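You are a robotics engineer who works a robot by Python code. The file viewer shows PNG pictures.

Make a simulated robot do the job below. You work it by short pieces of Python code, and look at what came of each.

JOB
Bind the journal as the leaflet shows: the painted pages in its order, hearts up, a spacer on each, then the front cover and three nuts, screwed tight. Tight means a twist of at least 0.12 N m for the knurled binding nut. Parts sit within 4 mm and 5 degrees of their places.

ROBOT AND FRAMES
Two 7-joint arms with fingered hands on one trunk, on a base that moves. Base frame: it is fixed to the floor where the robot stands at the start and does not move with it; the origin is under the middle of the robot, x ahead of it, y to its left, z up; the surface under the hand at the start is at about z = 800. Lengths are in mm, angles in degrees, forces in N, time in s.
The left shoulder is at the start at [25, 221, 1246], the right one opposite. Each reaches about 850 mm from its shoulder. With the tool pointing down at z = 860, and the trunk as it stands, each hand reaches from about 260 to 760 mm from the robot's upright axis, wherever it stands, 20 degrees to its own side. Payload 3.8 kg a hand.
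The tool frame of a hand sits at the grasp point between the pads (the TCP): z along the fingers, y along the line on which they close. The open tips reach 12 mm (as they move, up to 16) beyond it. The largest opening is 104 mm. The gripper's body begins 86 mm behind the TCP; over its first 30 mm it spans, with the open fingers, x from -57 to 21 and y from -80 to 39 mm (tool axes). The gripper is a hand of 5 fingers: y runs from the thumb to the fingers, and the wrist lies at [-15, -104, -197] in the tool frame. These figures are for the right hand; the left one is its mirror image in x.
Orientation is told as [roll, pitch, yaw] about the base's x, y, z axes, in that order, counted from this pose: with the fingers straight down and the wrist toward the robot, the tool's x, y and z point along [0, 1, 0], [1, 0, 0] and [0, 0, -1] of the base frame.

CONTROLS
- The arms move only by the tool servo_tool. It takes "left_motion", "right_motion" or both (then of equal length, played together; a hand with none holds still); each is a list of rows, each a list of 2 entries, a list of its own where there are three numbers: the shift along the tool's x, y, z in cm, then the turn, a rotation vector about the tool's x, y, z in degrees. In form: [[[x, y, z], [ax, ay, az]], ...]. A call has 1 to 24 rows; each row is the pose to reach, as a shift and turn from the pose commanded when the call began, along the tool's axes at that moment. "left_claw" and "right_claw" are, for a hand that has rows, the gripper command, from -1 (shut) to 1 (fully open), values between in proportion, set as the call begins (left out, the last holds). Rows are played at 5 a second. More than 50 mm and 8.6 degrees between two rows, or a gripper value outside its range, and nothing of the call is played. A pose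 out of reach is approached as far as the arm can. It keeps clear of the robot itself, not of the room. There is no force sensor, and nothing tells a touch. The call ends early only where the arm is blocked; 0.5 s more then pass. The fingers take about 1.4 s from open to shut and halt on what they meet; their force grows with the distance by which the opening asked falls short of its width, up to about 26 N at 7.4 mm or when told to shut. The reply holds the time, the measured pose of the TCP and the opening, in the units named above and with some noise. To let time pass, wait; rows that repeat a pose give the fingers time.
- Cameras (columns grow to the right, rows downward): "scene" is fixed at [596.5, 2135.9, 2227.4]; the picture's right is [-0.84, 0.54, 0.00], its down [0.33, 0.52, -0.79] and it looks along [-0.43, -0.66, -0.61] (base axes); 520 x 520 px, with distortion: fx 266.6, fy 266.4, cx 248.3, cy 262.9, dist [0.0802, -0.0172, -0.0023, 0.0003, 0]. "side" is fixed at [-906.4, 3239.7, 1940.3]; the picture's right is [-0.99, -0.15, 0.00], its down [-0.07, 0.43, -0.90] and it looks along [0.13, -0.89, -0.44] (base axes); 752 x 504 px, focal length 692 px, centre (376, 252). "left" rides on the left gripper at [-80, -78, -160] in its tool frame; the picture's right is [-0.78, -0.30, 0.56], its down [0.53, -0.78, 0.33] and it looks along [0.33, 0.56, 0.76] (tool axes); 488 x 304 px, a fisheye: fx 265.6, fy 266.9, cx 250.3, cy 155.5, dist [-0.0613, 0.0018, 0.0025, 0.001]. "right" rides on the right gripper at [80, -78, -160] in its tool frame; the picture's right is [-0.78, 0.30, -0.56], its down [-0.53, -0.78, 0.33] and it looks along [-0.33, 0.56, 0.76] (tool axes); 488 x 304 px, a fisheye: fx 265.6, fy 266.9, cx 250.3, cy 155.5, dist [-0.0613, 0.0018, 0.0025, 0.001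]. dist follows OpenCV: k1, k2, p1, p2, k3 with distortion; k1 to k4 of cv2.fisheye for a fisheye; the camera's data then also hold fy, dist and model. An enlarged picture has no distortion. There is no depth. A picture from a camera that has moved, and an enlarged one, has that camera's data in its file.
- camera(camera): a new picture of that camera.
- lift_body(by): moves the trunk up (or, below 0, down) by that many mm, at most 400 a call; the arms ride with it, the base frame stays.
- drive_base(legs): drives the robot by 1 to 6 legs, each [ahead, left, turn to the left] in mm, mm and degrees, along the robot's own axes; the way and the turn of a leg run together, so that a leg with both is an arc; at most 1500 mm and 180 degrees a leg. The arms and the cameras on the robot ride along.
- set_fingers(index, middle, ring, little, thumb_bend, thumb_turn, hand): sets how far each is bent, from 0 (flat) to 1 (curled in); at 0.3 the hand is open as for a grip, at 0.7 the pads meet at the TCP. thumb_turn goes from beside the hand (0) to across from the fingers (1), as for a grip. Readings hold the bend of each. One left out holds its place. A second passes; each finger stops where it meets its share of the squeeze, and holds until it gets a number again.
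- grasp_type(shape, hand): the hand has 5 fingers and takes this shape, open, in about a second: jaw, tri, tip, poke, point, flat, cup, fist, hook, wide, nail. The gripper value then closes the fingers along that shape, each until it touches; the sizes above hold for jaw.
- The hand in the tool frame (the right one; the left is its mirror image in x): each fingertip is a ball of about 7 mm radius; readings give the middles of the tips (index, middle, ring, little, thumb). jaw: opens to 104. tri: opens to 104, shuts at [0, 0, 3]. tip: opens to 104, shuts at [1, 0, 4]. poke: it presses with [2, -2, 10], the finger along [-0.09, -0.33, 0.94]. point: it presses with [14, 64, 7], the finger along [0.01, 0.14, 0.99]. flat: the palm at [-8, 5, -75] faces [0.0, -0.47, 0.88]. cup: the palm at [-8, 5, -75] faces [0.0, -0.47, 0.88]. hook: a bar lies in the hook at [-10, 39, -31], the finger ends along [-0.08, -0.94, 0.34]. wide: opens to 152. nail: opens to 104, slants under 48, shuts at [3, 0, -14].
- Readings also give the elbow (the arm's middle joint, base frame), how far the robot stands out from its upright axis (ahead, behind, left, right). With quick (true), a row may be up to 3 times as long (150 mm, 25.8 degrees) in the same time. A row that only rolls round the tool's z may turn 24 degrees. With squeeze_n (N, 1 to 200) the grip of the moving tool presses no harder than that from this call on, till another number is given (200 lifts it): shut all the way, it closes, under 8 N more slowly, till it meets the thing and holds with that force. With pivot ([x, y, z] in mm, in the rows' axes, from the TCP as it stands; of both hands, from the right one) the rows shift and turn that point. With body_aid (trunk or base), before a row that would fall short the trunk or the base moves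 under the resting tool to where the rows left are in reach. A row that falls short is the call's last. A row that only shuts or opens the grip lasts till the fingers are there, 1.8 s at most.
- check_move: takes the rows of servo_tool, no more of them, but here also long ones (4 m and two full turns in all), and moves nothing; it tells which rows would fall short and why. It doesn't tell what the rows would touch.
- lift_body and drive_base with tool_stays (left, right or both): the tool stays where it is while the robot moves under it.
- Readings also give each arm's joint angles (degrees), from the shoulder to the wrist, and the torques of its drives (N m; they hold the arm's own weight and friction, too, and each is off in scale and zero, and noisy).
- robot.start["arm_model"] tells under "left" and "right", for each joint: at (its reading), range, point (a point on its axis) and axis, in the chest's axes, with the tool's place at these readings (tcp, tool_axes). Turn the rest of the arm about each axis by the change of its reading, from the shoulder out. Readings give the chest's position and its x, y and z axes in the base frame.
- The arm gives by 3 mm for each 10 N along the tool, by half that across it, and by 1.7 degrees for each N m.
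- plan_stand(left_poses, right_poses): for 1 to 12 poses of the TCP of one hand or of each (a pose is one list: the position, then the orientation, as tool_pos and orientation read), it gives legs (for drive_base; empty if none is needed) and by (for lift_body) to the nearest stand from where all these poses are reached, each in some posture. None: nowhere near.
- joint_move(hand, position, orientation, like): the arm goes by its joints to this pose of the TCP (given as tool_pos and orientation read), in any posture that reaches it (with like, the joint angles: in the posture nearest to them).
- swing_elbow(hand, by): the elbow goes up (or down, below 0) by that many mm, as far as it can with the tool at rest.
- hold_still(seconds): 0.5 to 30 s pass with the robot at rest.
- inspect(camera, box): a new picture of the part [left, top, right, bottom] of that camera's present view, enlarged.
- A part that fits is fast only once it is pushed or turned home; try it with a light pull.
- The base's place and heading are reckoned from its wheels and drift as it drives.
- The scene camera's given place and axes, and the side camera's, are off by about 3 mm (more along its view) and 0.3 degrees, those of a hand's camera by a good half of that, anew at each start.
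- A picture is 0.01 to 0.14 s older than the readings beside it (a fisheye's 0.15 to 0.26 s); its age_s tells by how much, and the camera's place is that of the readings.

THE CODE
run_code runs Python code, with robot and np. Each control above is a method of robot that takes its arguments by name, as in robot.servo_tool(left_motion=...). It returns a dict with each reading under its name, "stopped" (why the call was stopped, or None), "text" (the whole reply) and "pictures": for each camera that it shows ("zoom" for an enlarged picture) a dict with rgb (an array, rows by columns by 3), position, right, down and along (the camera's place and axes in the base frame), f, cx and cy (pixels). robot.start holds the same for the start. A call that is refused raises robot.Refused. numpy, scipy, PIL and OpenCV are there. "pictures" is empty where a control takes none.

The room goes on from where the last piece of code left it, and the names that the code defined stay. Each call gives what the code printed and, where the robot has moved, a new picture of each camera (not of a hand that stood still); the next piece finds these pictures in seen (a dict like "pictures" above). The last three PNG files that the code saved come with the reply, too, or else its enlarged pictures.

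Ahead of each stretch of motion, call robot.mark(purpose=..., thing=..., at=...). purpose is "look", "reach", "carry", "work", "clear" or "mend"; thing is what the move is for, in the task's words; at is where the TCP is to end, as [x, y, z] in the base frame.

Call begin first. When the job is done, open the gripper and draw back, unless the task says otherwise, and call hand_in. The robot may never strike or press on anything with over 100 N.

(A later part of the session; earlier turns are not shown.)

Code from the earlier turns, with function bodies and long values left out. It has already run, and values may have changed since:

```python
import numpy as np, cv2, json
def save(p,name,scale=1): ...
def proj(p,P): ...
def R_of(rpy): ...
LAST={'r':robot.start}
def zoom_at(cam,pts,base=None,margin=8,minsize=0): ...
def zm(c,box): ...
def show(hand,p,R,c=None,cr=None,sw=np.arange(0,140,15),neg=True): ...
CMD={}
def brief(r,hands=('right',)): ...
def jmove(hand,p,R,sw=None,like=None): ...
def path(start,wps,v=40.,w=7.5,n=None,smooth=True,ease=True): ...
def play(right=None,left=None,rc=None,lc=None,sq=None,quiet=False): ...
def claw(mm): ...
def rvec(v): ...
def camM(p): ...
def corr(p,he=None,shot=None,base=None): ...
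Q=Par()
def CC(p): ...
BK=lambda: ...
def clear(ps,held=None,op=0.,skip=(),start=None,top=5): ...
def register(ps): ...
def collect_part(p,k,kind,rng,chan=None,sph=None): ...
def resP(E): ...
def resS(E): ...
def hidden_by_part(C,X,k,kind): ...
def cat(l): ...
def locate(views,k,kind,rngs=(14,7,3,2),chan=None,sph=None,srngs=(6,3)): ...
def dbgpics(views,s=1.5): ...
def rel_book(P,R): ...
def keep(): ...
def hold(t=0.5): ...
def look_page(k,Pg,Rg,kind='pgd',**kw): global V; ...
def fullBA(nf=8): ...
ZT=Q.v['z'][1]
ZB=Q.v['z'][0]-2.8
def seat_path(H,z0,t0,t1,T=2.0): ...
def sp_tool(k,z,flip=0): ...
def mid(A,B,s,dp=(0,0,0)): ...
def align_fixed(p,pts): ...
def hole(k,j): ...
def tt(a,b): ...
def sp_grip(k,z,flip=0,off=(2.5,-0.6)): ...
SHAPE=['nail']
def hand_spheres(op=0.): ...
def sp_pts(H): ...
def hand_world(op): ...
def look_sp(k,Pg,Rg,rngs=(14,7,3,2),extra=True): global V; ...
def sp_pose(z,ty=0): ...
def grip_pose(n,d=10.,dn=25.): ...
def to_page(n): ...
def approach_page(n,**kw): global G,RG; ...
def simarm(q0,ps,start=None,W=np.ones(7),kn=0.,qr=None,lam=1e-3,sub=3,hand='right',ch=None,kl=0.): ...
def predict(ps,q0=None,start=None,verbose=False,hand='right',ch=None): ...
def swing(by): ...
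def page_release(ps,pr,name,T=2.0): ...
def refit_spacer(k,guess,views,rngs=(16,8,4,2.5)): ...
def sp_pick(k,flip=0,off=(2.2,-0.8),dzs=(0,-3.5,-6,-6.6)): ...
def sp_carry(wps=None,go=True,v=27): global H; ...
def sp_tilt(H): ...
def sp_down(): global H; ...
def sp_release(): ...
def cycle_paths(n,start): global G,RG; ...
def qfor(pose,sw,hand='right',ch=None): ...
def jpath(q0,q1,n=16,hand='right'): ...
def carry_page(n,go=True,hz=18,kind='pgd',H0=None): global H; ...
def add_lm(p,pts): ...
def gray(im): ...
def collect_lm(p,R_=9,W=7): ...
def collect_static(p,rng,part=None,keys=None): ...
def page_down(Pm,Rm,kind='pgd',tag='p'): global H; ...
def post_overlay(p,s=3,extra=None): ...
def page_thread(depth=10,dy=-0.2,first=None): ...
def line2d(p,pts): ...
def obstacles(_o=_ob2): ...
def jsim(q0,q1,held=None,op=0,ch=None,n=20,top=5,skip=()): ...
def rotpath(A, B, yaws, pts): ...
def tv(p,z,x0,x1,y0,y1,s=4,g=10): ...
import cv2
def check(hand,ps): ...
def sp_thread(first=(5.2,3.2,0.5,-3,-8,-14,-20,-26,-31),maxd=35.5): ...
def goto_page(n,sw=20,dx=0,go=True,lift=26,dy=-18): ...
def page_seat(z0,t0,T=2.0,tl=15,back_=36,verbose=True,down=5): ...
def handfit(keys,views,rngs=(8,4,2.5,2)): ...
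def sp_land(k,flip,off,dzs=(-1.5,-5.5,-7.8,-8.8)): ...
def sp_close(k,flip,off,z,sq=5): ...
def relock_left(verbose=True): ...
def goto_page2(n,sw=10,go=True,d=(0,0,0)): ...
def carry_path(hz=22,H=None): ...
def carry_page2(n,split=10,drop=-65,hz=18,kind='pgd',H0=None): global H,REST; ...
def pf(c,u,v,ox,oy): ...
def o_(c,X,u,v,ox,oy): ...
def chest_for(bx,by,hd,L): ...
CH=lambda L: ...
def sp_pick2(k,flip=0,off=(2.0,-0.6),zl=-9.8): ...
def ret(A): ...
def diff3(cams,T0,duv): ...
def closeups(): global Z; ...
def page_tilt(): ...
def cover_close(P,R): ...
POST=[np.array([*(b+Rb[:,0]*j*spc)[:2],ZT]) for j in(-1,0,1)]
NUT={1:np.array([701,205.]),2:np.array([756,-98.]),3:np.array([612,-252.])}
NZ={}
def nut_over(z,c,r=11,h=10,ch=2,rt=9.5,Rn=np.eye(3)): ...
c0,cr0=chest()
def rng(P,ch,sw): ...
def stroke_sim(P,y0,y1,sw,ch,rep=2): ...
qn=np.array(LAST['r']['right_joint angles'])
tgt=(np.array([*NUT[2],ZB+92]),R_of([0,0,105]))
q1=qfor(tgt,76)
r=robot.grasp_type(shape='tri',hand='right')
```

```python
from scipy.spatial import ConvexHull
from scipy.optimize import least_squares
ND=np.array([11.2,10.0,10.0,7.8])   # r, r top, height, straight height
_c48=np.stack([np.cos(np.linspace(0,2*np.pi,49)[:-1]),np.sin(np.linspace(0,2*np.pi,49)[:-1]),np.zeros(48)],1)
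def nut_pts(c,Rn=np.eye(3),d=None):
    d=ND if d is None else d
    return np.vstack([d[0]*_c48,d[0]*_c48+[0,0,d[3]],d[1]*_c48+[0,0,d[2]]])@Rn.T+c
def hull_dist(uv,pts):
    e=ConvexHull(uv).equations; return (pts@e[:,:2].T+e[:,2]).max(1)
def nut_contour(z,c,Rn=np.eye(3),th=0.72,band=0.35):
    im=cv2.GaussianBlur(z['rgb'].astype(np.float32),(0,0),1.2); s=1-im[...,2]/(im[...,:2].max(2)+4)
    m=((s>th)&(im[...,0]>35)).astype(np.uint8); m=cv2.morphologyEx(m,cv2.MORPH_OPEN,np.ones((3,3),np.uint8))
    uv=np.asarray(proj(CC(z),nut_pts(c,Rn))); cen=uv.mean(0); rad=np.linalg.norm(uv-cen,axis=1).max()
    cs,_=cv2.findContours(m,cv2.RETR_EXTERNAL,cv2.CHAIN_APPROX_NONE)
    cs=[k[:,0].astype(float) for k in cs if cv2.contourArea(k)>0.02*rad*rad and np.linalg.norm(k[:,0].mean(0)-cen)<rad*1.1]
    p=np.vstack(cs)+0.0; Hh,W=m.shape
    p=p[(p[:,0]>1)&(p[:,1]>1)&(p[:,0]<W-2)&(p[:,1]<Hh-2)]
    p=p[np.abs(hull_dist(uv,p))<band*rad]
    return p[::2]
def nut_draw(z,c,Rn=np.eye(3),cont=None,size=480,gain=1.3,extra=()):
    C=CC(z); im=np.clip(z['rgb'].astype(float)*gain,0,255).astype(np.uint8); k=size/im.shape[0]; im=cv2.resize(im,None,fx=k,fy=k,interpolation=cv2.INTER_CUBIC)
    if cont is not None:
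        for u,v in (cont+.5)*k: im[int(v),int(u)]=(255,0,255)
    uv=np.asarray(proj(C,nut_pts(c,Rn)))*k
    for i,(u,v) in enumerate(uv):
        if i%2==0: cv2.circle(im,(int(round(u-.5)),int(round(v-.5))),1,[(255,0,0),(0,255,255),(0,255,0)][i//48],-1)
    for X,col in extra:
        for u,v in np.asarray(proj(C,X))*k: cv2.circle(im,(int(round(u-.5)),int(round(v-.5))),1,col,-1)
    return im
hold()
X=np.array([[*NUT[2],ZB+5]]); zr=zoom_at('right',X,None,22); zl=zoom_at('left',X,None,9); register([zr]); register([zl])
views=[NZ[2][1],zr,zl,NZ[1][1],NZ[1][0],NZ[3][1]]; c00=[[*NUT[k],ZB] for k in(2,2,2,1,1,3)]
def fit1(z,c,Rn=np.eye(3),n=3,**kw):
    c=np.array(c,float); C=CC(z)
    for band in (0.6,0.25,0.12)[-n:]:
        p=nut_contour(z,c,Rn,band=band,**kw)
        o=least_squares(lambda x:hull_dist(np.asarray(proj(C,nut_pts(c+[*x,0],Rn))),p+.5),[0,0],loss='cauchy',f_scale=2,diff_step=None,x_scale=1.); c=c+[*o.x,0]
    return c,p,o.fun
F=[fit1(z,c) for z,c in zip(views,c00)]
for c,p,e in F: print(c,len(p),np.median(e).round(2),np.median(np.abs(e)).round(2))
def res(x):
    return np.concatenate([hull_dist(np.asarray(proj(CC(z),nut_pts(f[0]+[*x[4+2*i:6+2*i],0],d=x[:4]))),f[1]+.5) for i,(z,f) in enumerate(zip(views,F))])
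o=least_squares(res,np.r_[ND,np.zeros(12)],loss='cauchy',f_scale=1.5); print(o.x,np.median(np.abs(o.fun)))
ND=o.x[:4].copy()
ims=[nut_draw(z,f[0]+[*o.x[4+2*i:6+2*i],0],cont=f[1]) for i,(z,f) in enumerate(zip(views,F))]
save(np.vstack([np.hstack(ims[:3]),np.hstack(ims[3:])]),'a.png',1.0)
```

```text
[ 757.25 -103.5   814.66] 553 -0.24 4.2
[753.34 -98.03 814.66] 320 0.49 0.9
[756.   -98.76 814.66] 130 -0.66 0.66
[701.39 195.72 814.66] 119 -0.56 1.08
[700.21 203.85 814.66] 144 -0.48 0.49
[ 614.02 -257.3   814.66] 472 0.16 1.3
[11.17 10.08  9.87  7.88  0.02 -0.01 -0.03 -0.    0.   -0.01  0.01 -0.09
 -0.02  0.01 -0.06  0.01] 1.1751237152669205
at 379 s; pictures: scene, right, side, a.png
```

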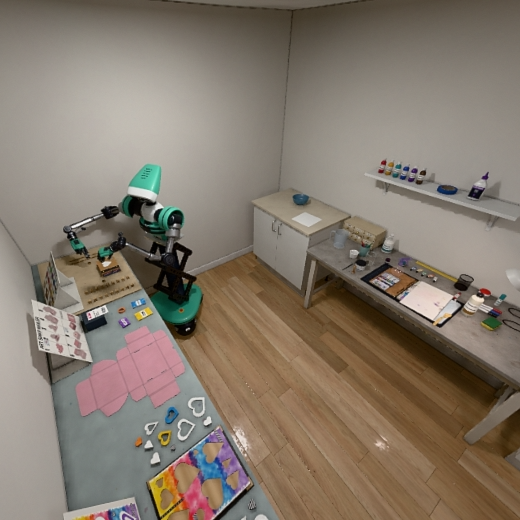

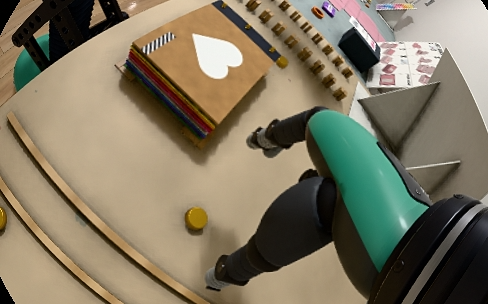

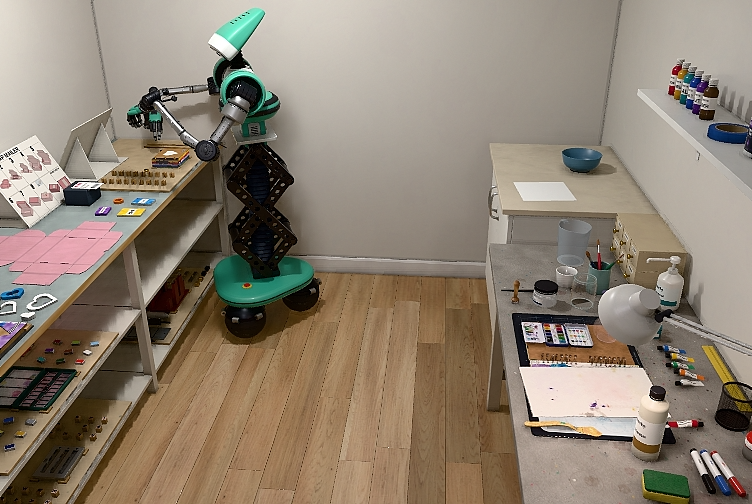

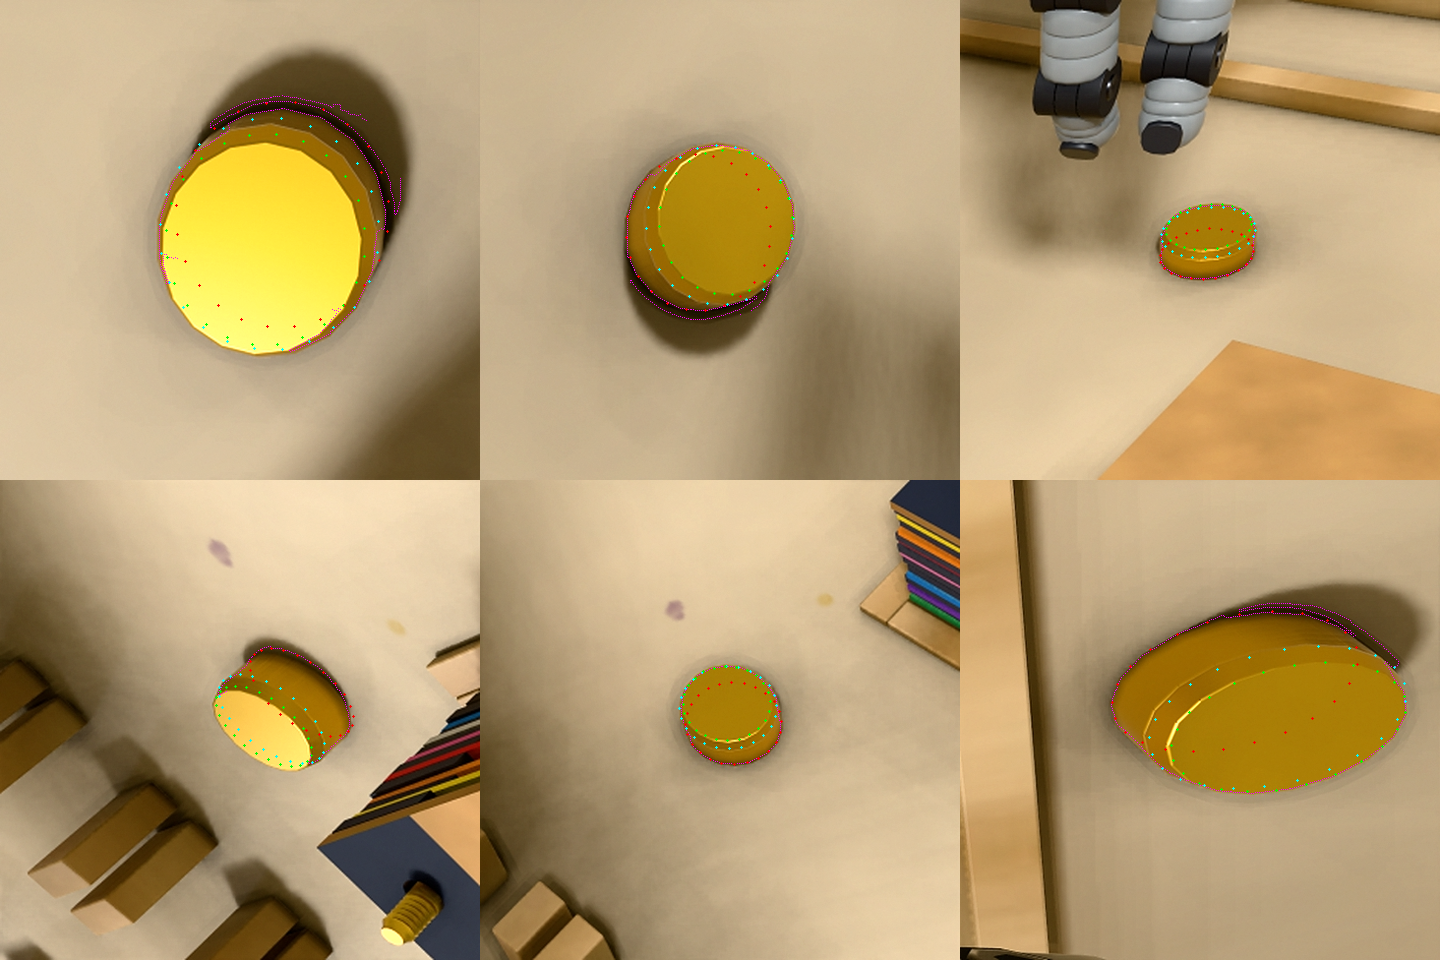

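```python
ND=np.array([11.0,9.8,10.0,7.6])
Rg=R_of([0,0,105]); cN=np.array([753.4,-98.0,ZB]); OFF=np.array([-0.8,0.5,0])
Pg=cN-Rg@OFF
ps=path(CMD['right'],[(Pg+[0,0,30],Rg)],v=14); print(len(ps)); predict(ps)
r=play(right=ps,rc=claw(34),sq=10); r=hold(); print(r['right_fingertips'],r['right_opening'],r['right_tool_pos'])
zr=zoom_at('right',cN[None]+[0,0,5],None,50); register([zr]); c,p,e=fit1(zr,cN); print(c,np.median(np.abs(e)))
save(np.hstack([nut_draw(zr,c,cont=p,size=700),cv2.resize(zm('left',[385,80,425,120])['rgb'],(700,700))]),'a.png',1.0)
```

```text
6
predict: margin 30 (joint 6, row 1) wall 122 elbow z min 1114 max step 1 end [ 21  62 -21  68 103 -82 -97] [ 478 -252 1114]
t=380.4 stopped=None
 right: pos [753.4, -97.9, 845.3] rpy [0.1, 0.2, 104.9] open 35.7 q [21.0, 61.4, -20.5, 67.4, 102.2, -82.1, -96.4] el [477.2, -249.7, 1111.9] wall 137
   err [0.64 0.79 0.64] rot [-0.22  0.05 -0.1 ] tq [9.75, 11.29, 5.22, 4.04, 0.86, -0.09, -0.11]
 chest [174.9, 129.1, 1247.0]
[[9.1, 23.1, 3.5], [-9.3, 24.1, 4.1], [-25.1, -7.5, -55.1], [-37.2, -8.5, -60.6], [-0.6, -25.1, 3.4]] 34.3 [753.4, -97.7, 845.4]
[753.96 -98.18 814.66] 2.0567259168708354
at 381 s; pictures: scene, right, side, a.png
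```

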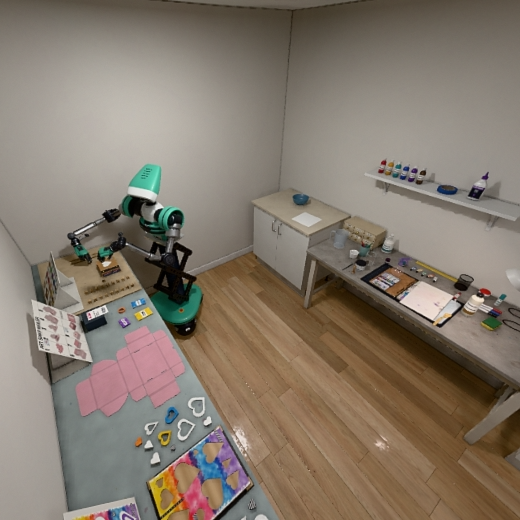

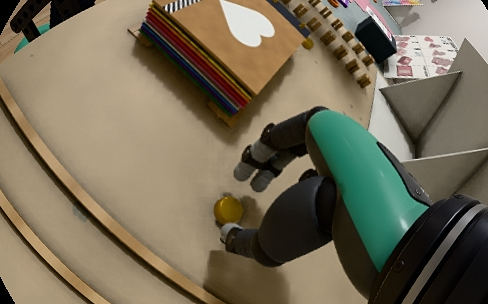

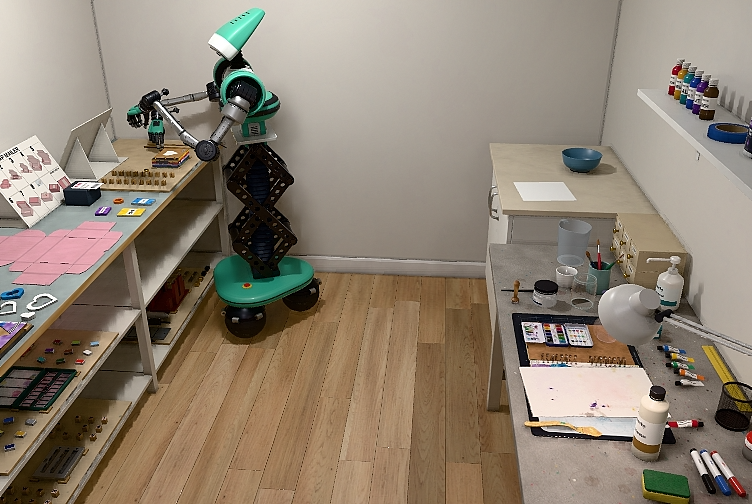

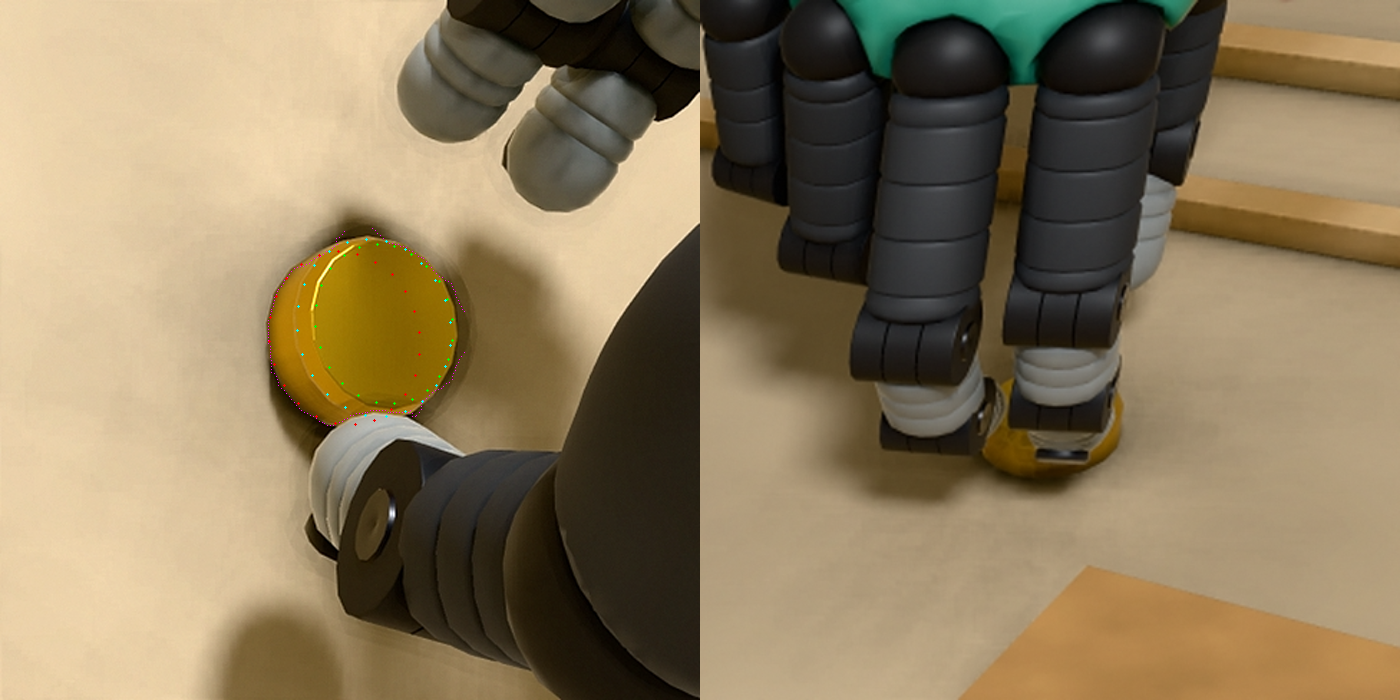

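```python
Pg=CMD['right'][0]+[0.2,-1.0,0]; Pg[2]=0
r=play(right=[(Pg+[0,0,z],Rg) for z in (837,830,826.8,825.4)])
print(r['right_fingertips'])
r=play(right=[CMD['right']],rc=-1,sq=10); print(r['right_fingertips'],r['right_opening'])
save(zm('right',[195,150,305,260]),'a.png',1.5)
```

```text
t=382.2 stopped=None
 right: pos [753.5, -100.0, 825.9] rpy [0.0, 0.2, 104.9] open 34.6 q [21.5, 59.5, -21.2, 64.5, 101.0, -81.5, -98.6] el [478.5, -244.7, 1104.3] wall 142
   err [ 0.54 -0.31  0.5 ] rot [-0.19 -0.05 -0.1 ] tq [9.21, 10.7, 3.64, 3.15, 0.41, -0.29, -0.1]
 chest [174.6, 129.2, 1247.0]
[[9.1, 23.1, 3.5], [-9.3, 24.1, 4.1], [-25.1, -7.5, -55.1], [-36.0, -8.1, -60.8], [-0.6, -25.1, 3.4]]
t=382.9 stopped=None
 right: pos [753.2, -101.4, 825.7] rpy [0.0, 0.2, 105.0] open 22.1 q [21.6, 59.5, -21.3, 64.5, 100.8, -81.5, -98.5] el [478.5, -242.1, 1104.9] wall 144
   err [ 0.24 -1.71  0.3 ] rot [-0.19 -0.05  0.  ] tq [8.42, 9.81, 3.55, 4.56, 0.76, -0.05, -0.03]
 chest [174.4, 129.0, 1247.0]
[[9.2, 18.2, 4.0], [-9.0, 15.5, 3.7], [-25.1, -7.5, -55.1], [-36.0, -8.1, -60.8], [0.3, -21.5, 3.2]] 22.1
at 383 s; pictures: scene, right, side, a.png
```

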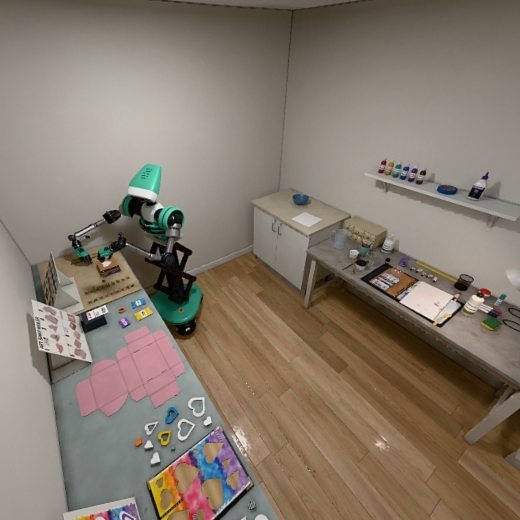

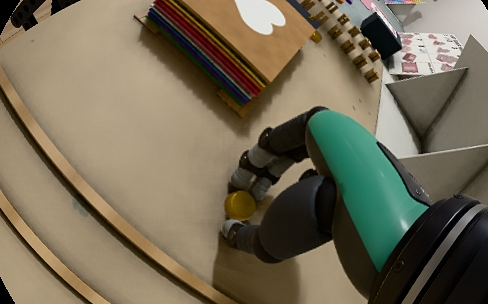

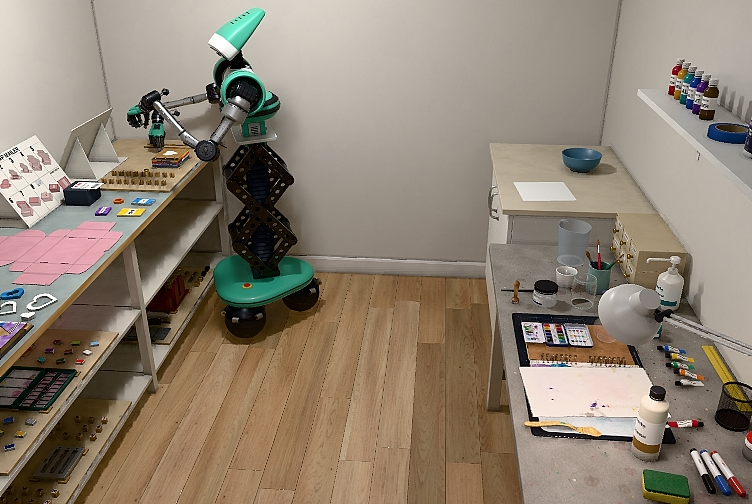

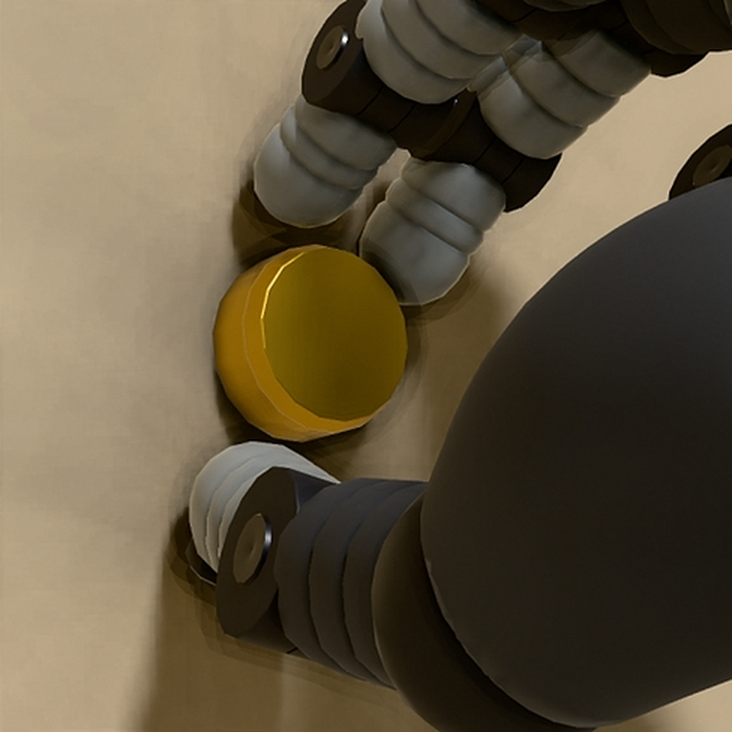

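```python
r=hold(); brief(r); print(r['right_fingertips'],r['right_opening'],r['right_bend'])
save(np.hstack([zm('right',[195,150,305,260])['rgb'],zm('left',[390,88,422,120])['rgb']]),'a.png',1.5)
```

```text
t=383.6 stopped=None
 right: pos [753.7, -99.3, 826.3] rpy [0.0, 0.1, 105.0] open 13.3 q [21.6, 59.5, -21.3, 64.5, 100.9, -81.5, -98.5] el [479.5, -241.8, 1106.8] wall 144
   err [0.74 0.39 0.9 ] rot [-0.1  -0.03 -0.  ] tq [8.73, 9.92, 3.36, 3.84, 0.7, -0.15, -0.07]
 chest [174.4, 129.3, 1247.0]
[[9.1, 11.8, 3.9], [-9.0, 13.1, 5.2], [-25.1, -7.5, -55.1], [-35.7, -8.1, -61.5], [0.2, -19.5, 4.4]] 13.3 [0.66, 0.66, 0.95, 0.96, 0.63, 1.0]
at 384 s; pictures: scene, right, side, a.png
```

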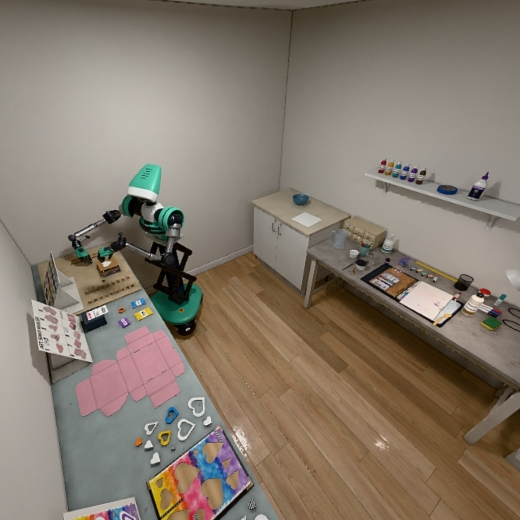

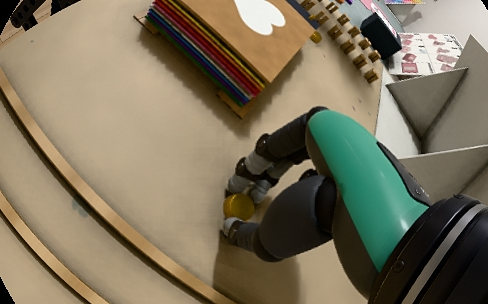

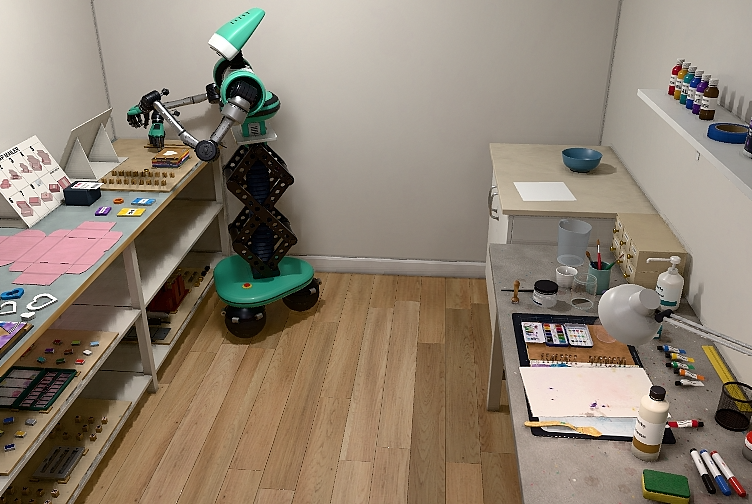

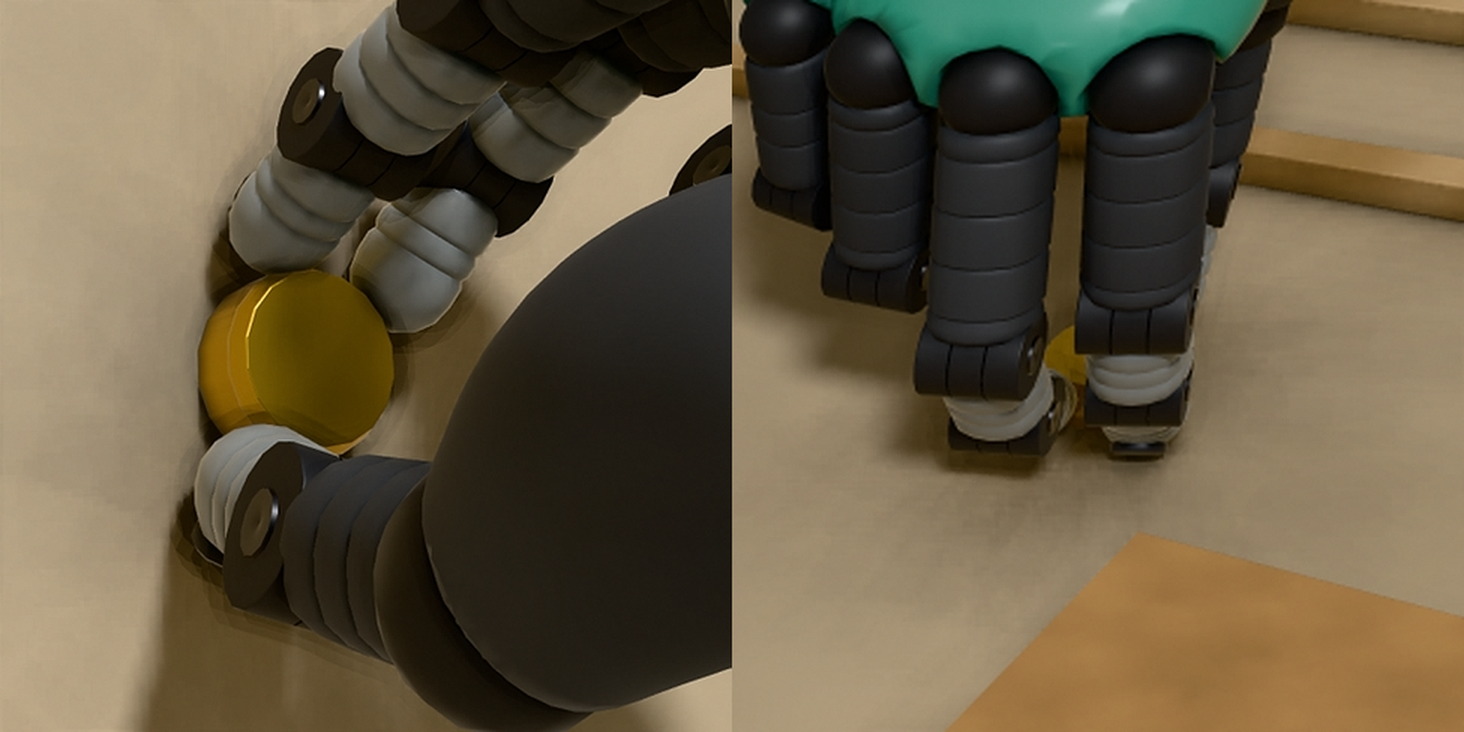

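```python
robot.mark(purpose='carry',thing='binding nut',at=[*map(float,POST[1]+[0,0,8])])
z_pre=zm('right',[195,160,285,250]); 
r=play(right=[(Pg+[0,0,825.4+dz],Rg) for dz in (8,18,32,46,56)]); r=hold(); print(r['right_fingertips'],r['right_opening'])
zh=zm('right',[195,160,285,250]); register([zh])
def tipc(r):
    T=np.array(r['right_fingertips'])[[0,1,4]]; A=2*(T[1:,:2]-T[0,:2]); bb=(T[1:,:2]**2).sum(1)-(T[0,:2]**2).sum(); c=np.linalg.solve(A,bb)
    return c,np.linalg.norm(T[0,:2]-c),T[:,2].mean()
print(tipc(r))
save(np.hstack([z_pre['rgb'],zh['rgb'],cv2.resize(zm('left',[385,65,425,105])['rgb'],(488,488))]),'a.png',1.1)
```

```text
t=385.0 stopped=None
 right: pos [752.7, -100.0, 880.6] rpy [0.0, 0.1, 104.9] open 11.4 q [20.2, 64.8, -17.8, 71.9, 103.8, -84.2, -92.8] el [474.5, -261.9, 1127.8] wall 125
   err [-0.26 -0.31 -0.8 ] rot [-0.1  -0.03 -0.1 ] tq [10.23, 11.59, 5.61, 3.58, 0.94, -0.24, -0.1]
 chest [174.8, 129.0, 1247.0]
[[9.1, 11.8, 3.9], [-9.0, 13.1, 5.2], [-24.9, -4.7, -65.2], [-36.9, -5.9, -70.8], [-0.5, -17.5, 2.8]] 11.3
(array([-0.93, -1.14]), np.float64(16.367787984708546), np.float64(3.9666666666666663))
at 386 s; pictures: scene, right, side, a.png
```

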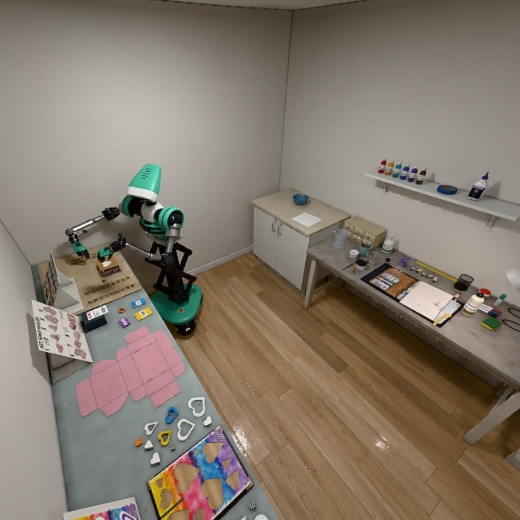

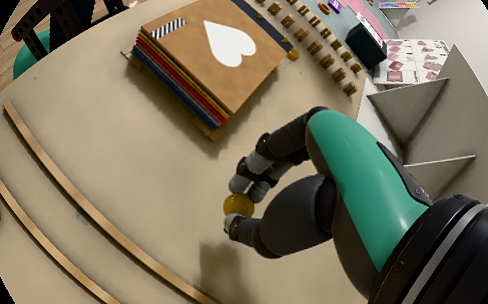

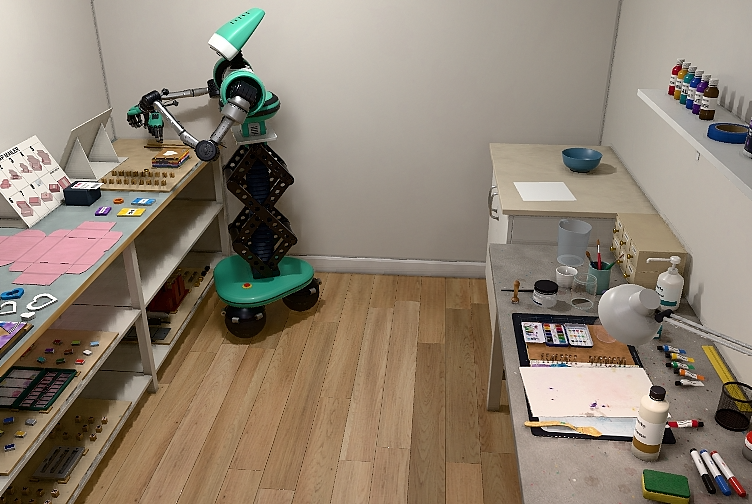

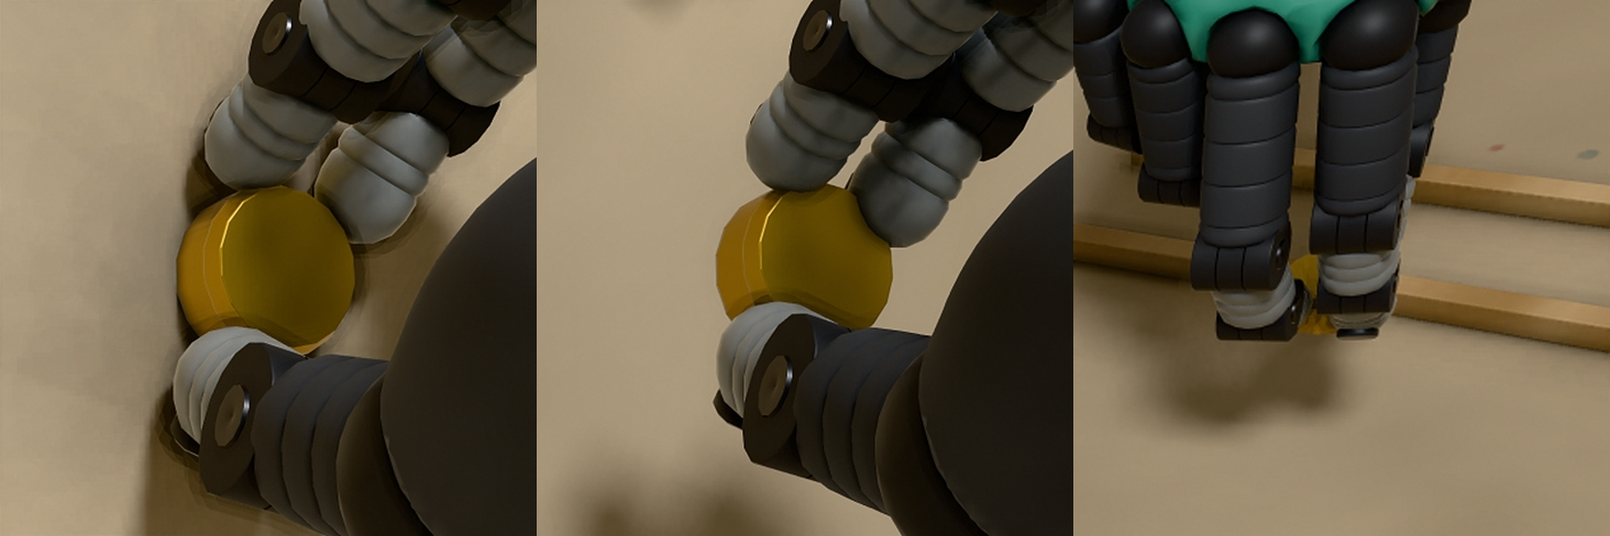

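```python
from scipy.ndimage import map_coordinates
def toolcam(z,r):
    """camera of a right-hand picture, in the tool frame"""
    P=np.array(r['right_tool_pos']); R=R_of(r['right_orientation']); C=dict(corr(z,Q.v['heright'],None,None))
    return C,P,R
print({k:v for k,v in zh.items() if k!='rgb'})
za=zm('right',[215,185,262,232]); save(np.clip(za['rgb']*1.6,0,255).astype(np.uint8),'a.png',2)
```

```text
{'position': array([ 696.9, -194.4, 1039.7]), 'right': array([0.67, 0.49, 0.56]), 'down': array([ 0.72, -0.61, -0.33]), 'along': array([ 0.18,  0.62, -0.76]), 'f': 1344.6, 'cx': 300.6, 'cy': -23.1, 'age_s': 0.177, 'cam': 'right', 'sid': ('R', 69)}
at 386 s; pictures: a.png
```

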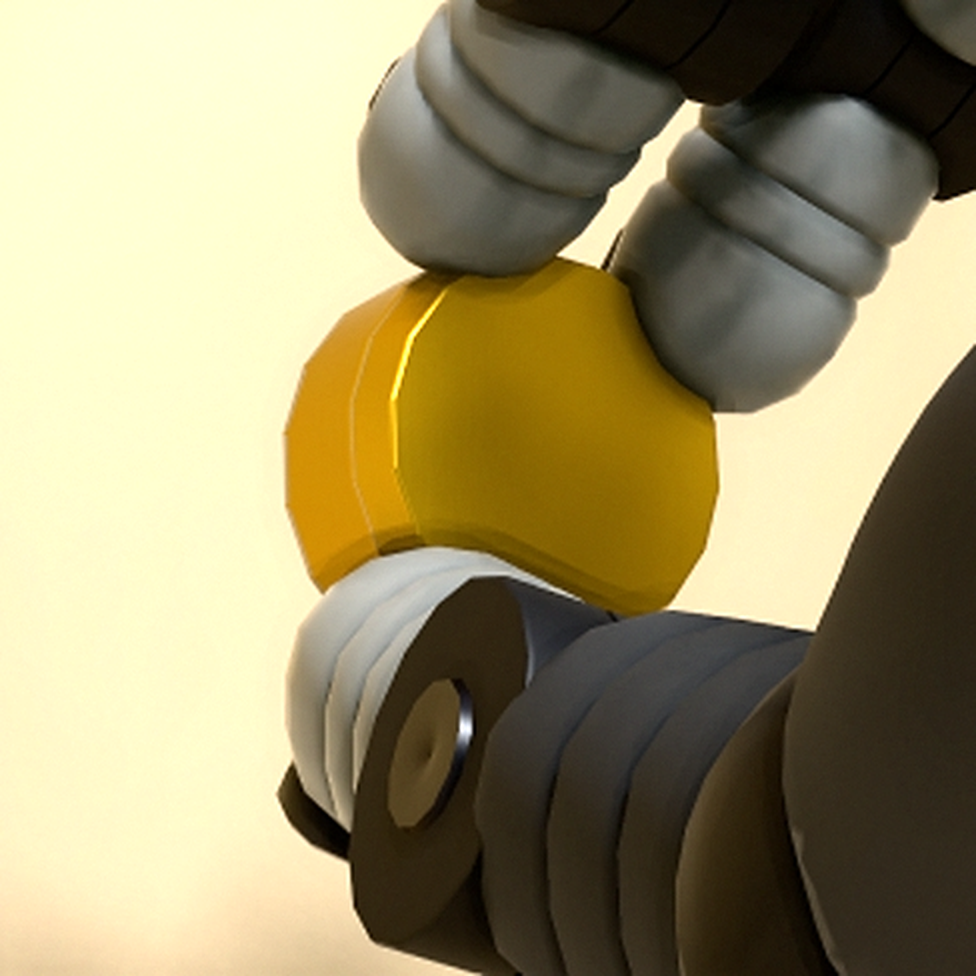

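```python
_c200=np.stack([np.cos(np.linspace(0,2*np.pi,201)[:-1]),np.sin(np.linspace(0,2*np.pi,201)[:-1]),np.zeros(200)],1)
_FL=np.diag([1,-1,-1.])   # nut upright in the tool frame
def tcam(z):
    """right-hand picture as a camera in the tool frame (nominal mount + fitted correction)"""
    M=camM(z); Mn=np.array([[-0.78,0.30,-0.56],[-0.53,-0.78,0.33],[-0.33,0.56,0.76]]).T
    return M
r=LAST['r']; Pm=np.array(r['right_tool_pos']); Rm=R_of(r['right_orientation'])
print(Rm.T@(za['position']-Pm)); print(Rm.T@camM(za))
def in_tool(z,r):
    Pm=np.array(r['right_tool_pos']); Rm=R_of(r['right_orientation']); d={k:z[k] for k in z if k!='_M'}
    M=Rm.T@camM(z); d.update(position=np.array([80,-78,-160.]),right=M[:,0],down=M[:,1],along=M[:,2]); return corr(d,Q.v['heright'])
Ct=in_tool(za,r)
def ring_d(C,c,Rn,rr,zz,p):
    uv=np.asarray(proj(C,(rr*_c200+[0,0,zz])@Rn.T+c)); a=uv; bq=np.roll(uv,-1,0); d=bq-a
    t=np.clip(((p[:,None]-a)*d).sum(2)/(d*d).sum(1),0,1); D=np.linalg.norm(p[:,None]-a-t[...,None]*d,axis=2).min(1)
    return D*np.sign(hull_dist(uv,p))
pb=np.array([(310,575),(287,505),(285,432),(304,362),(345,315)])/2.; pm=np.array([(372,555),(356,490),(351,405),(368,340),(400,297)])/2.
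pt=np.array([(420,530),(398,470),(393,400),(413,335),(450,283),(560,258),(625,283),(712,412),(719,487),(705,555),(668,608)])/2.
tc=tipc(r)[0]
def rs(x,w=1.):
    c=x[:3]; Rn=rvec([x[3],x[4],0])@_FL
    return np.r_[ring_d(Ct,c,Rn,11.1,0,pb),ring_d(Ct,c,Rn,11.1,x[6],pm),ring_d(Ct,c,Rn,x[5],10,pt),(x[:2]-tc)*w,(x[5]-9.9)*5,(x[6]-7.5)*3]
for w in (3,.01):
    o=least_squares(lambda x:rs(x,w),[*tc,13,0,0,9.9,7.5]); print(o.x,o.fun.round(1))
```

```text
[  78.5   -77.25 -159.13]
[[-0.78 -0.54 -0.34]
 [ 0.3  -0.78  0.56]
 [-0.56  0.33  0.76]]
[ 0.21 -1.   11.46  1.33  0.47 10.34  6.76] [ 0.1  0.   0.4  2.1  1.   2.4 -1.1 -0.5  0.7  0.  -1.2 -0.4  0.4 -0.4
  0.8 -1.   0.4  0.6  0.3  1.1  0.7  3.4  0.4  2.2 -2.2]
[ 1.11 -1.91  9.35  1.02 -0.13 10.17  7.01] [-0.9 -0.9 -0.5  1.4  0.3  2.4 -1.1 -0.6  0.4 -0.6 -0.9 -0.2  0.7 -0.
  1.3 -0.9  0.1 -0.3 -0.5  0.6  0.7  0.  -0.   1.3 -1.5]
at 386 s; pictures: none, as the robot has not moved
```

```python
_hs_old=hand_spheres
def hand_spheres(op=0.):
    if SHAPE[0]!='tri': return _hs_old(op)
    h=op/2.; S=[]
    for x,x2 in((9.1,10),(-9.2,-11)):
        S+=[(x,7+h,4,7.5),(x*.9,21+h*.85,-14,8.5),(x2,29+h*.6,-38,9.5),(x2,28+h*.3,-62,10),(x2,27,-86,11)]
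    S+=[(0,-8-h,3,8.5),(3,-20-h*.85,-20,10.5),(8,-33-h*.5,-52,12),(10,-33-h*.2,-85,16),(-25,-7,-55,8),(-28,20,-40,10),(-37,-8,-60,8),(-45,15,-48,9),(-30,27,-80,28),(-15,-15,-105,30),(-15,-58,-135,42),(-15,-104,-197,52),(80,-78,-165,28)]
    return np.array(S,float)
HN=np.array([-0.4,-1.1,11.6]); npts=nut_pts(HN,_FL)[::4]
def on_post(j,yaw,zb,d=(0,0,0),hn=None):
    R=R_of([0,0,yaw]); hn=HN if hn is None else hn
    return np.array([*POST[j][:2],zb])+np.array(d,float)-R@hn,R
qn=np.array(LAST['r']['right_joint angles'])
for y0,sw in ((180,80),(190,85),(200,90),(200,95)):
    tgt=on_post(1,y0,ZT+7,(-2,1,0)); q1=qfor(tgt,sw); print(y0,sw,q1.round())
    jsim(qn,q1,npts,op=15,skip=('N2',))
    ps=[on_post(1,y0,ZT-2)]+[on_post(1,y,ZT-3) for y in np.arange(y0-10,-31,-10)]
    predict(ps,q1,tgt,verbose=(y0==190))
print(list(obstacles()))
```

```text
180 80 [  64.   44.  -76.   85.  104.  -98. -115.]
  jsim wall 125 tcp [(754, -100, 881), (731, -34, 870), (704, 26, 868), (676, 77, 872), (649, 113, 878), (625, 135, 885)]
clear: part-stack -5@8.2, hand-stack -4@7.0, hand-post0 2@16.8, part-post0 3@17.5, hand-spine 5@15.0
predict: margin 3 (joint 6, row 22) wall 122 elbow z min 1062 max step 20 end [  38   43  -63  120   16 -112  112] [ 511 -155 1062]
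190 85 [  70.   42.  -84.   84.  105.  -99. -123.]
  jsim wall 125 tcp [(754, -100, 881), (729, -29, 868), (701, 36, 866), (672, 87, 870), (645, 120, 877), (625, 135, 885)]
clear: part-stack -7@8.2, hand-stack -6@7.0, hand-post0 -0@16.0, part-post0 1@17.0, hand-spine 3@14.2
    1 [  70   41  -85   82  105  -98 -124] [ 577 -115 1153] 265
    2 [  68   44  -83   83  107  -94 -117] [ 573 -129 1152] 252
    3 [  67   47  -82   85  109  -89 -110] [ 569 -144 1152] 237
    4 [  66   50  -81   88  110  -84 -103] [ 563 -159 1153] 222
    5 [ 64  53 -80  91 111 -78 -95] [ 557 -176 1154] 206
    6 [ 63  57 -79  94 111 -71 -88] [ 549 -191 1157] 191
    7 [ 62  60 -79  98 110 -64 -79] [ 541 -207 1161] 176
    8 [ 61  63 -79 102 108 -57 -70] [ 534 -221 1166] 162
    9 [ 60  66 -80 106 104 -50 -59] [ 526 -233 1171] 150
    10 [ 60  69 -81 110  98 -44 -47] [ 519 -243 1177] 141
    11 [ 60  71 -83 114  89 -39 -31] [ 513 -251 1181] 133
    12 [ 59  73 -83 118  76 -36 -11] [ 508 -257 1184] 127
    13 [ 57  74 -83 121  61 -36  10] [ 505 -260 1183] 124
    14 [ 55  73 -81 124  47 -39  29] [ 503 -261 1180] 124
    15 [ 52  73 -80 126  36 -45  46] [ 502 -259 1174] 125
    16 [ 50  71 -78 128  28 -53  59] [ 504 -254 1165] 130
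    17 [ 49  68 -78 129  24 -61  71] [ 508 -246 1155] 138
    18 [ 48  65 -77 129  21 -71  80] [ 513 -235 1143] 149
    19 [ 47  61 -76 129  19 -80  88] [ 517 -222 1131] 162
    20 [ 46  57 -75 127  19 -88  96] [ 522 -206 1118] 178
    21 [ 46  53 -74 125  19 -96 103] [ 525 -189 1106] 194
    22 [  45   49  -72  123   20 -104  110] [ 527 -172 1094] 211
    23 [  45   45  -70  120   21 -111  117] [ 528 -155 1083] 228
predict: margin 4 (joint 6, row 23) wall 124 elbow z min 1083 max step 21 end [  45   45  -70  120   21 -111  117] [ 528 -155 1083]
200 90 [  76.   40.  -92.   83.  106. -100. -131.]
  jsim wall 125 tcp [(754, -100, 881), (728, -22, 867), (698, 46, 864), (667, 98, 869), (641, 128, 876), (625, 135, 885)]
clear: part-stack -9@8.2, hand-stack -8@7.0, hand-post0 -3@15.0, part-post0 -1@16.5, hand-spine 0@13.2
predict: margin 6 (joint 6, row 24) wall 125 elbow z min 1102 max step 22 end [  51   46  -78  120   26 -109  121] [ 541 -154 1102]
200 95 [  80.   39.  -98.   83.  110.  -97. -132.]
  jsim wall 125 tcp [(754, -100, 881), (728, -17, 867), (697, 56, 865), (665, 108, 870), (638, 135, 877), (625, 135, 886)]
clear: part-stack -8@8.2, hand-stack -7@7.0, hand-post0 -2@14.8, part-post0 -1@15.8, part-spine -0@12.5
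predict: margin 8 (joint 6, row 24) wall 128 elbow z min 1122 max step 23 end [  58   47  -85  120   30 -107  126] [ 554 -151 1122]
['post-1', 'post0', 'post1', 'stack', 'board', 'blocks', 'leaflet', 'easel', 'wall', 'rails', 'N1', 'N2', 'N3', 'lefthand', 'leftwrist', 'spine']
at 386 s; pictures: none, as the robot has not moved
```

```python
tgt=on_post(1,190,ZT+11,(-2,1,0)); q1=qfor(tgt,88)
pa=path(CMD['right'],[(CMD['right'][0]+[-20,35,32],R_of([0,0,118]))],v=20,ease=False); o=predict(pa); clear(pa,npts,op=15,skip=('N2',))
m=jsim(o['q'],q1,npts,op=15,skip=('N2',)); print(m)
if m>8:
    play(right=pa,quiet=True); r=jmove('right',*tgt,like=q1); r=hold(); brief(r); print(r['right_fingertips'])
    Zr=zm('right',[190,165,280,255]); Zl=zm('left',[370,155,415,200]); register([Zr]); register([Zl])
    save(np.hstack([Zr['rgb'],Zl['rgb']]),'a.png',1.6)
```

```text
predict: margin 23 (joint 6, row 3) wall 127 elbow z min 1128 max step 3 end [ 25  64 -20  78 103 -92 -94] [ 485 -255 1129]
clear: hand-stack 50@2.5, part-stack 56@3.0, part-board 58@0.2, hand-board 58@0.2, hand-rails 73@0.2
  jsim wall 131 tcp [(734, -65, 913), (713, -3, 898), (688, 53, 891), (662, 96, 889), (640, 124, 889), (625, 135, 889)]
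clear: part-post0 11@17.2, hand-post0 11@16.2, part-stack 15@14.0, hand-stack 15@13.0, part-spine 16@16.8
10.647450120855083
t=388.9 stopped=None
 right: pos [626.1, 135.0, 889.4] rpy [0.1, 0.1, -169.9] open 12.8 q [70.8, 42.2, -84.7, 84.0, 105.6, -99.1, -122.8] el [578.4, -117.8, 1159.0] wall 263
   err [ 1.22  0.02 -0.03] rot [-0.08 -0.12  0.1 ] tq [15.66, 1.63, 6.15, 3.08, 0.87, -0.55, 0.0]
 chest [174.9, 129.1, 1247.0]
t=389.4 stopped=None
 right: pos [626.3, 134.9, 889.7] rpy [0.1, 0.1, -170.0] open 12.5 q [70.8, 42.3, -84.6, 84.0, 105.6, -99.1, -122.7] el [578.4, -117.8, 1159.0] wall 263
   err [ 1.42 -0.08  0.27] rot [-0.08 -0.12 -0.  ] tq [14.45, 1.7, 5.47, 2.94, 0.74, -0.45, -0.01]
 chest [174.8, 129.1, 1247.1]
[[9.0, 11.5, 2.8], [-9.0, 13.1, 5.2], [-25.2, -3.3, -65.5], [-36.9, -5.9, -70.8], [0.4, -16.5, 2.9]]
at 389 s; pictures: scene, right, side, a.png
```

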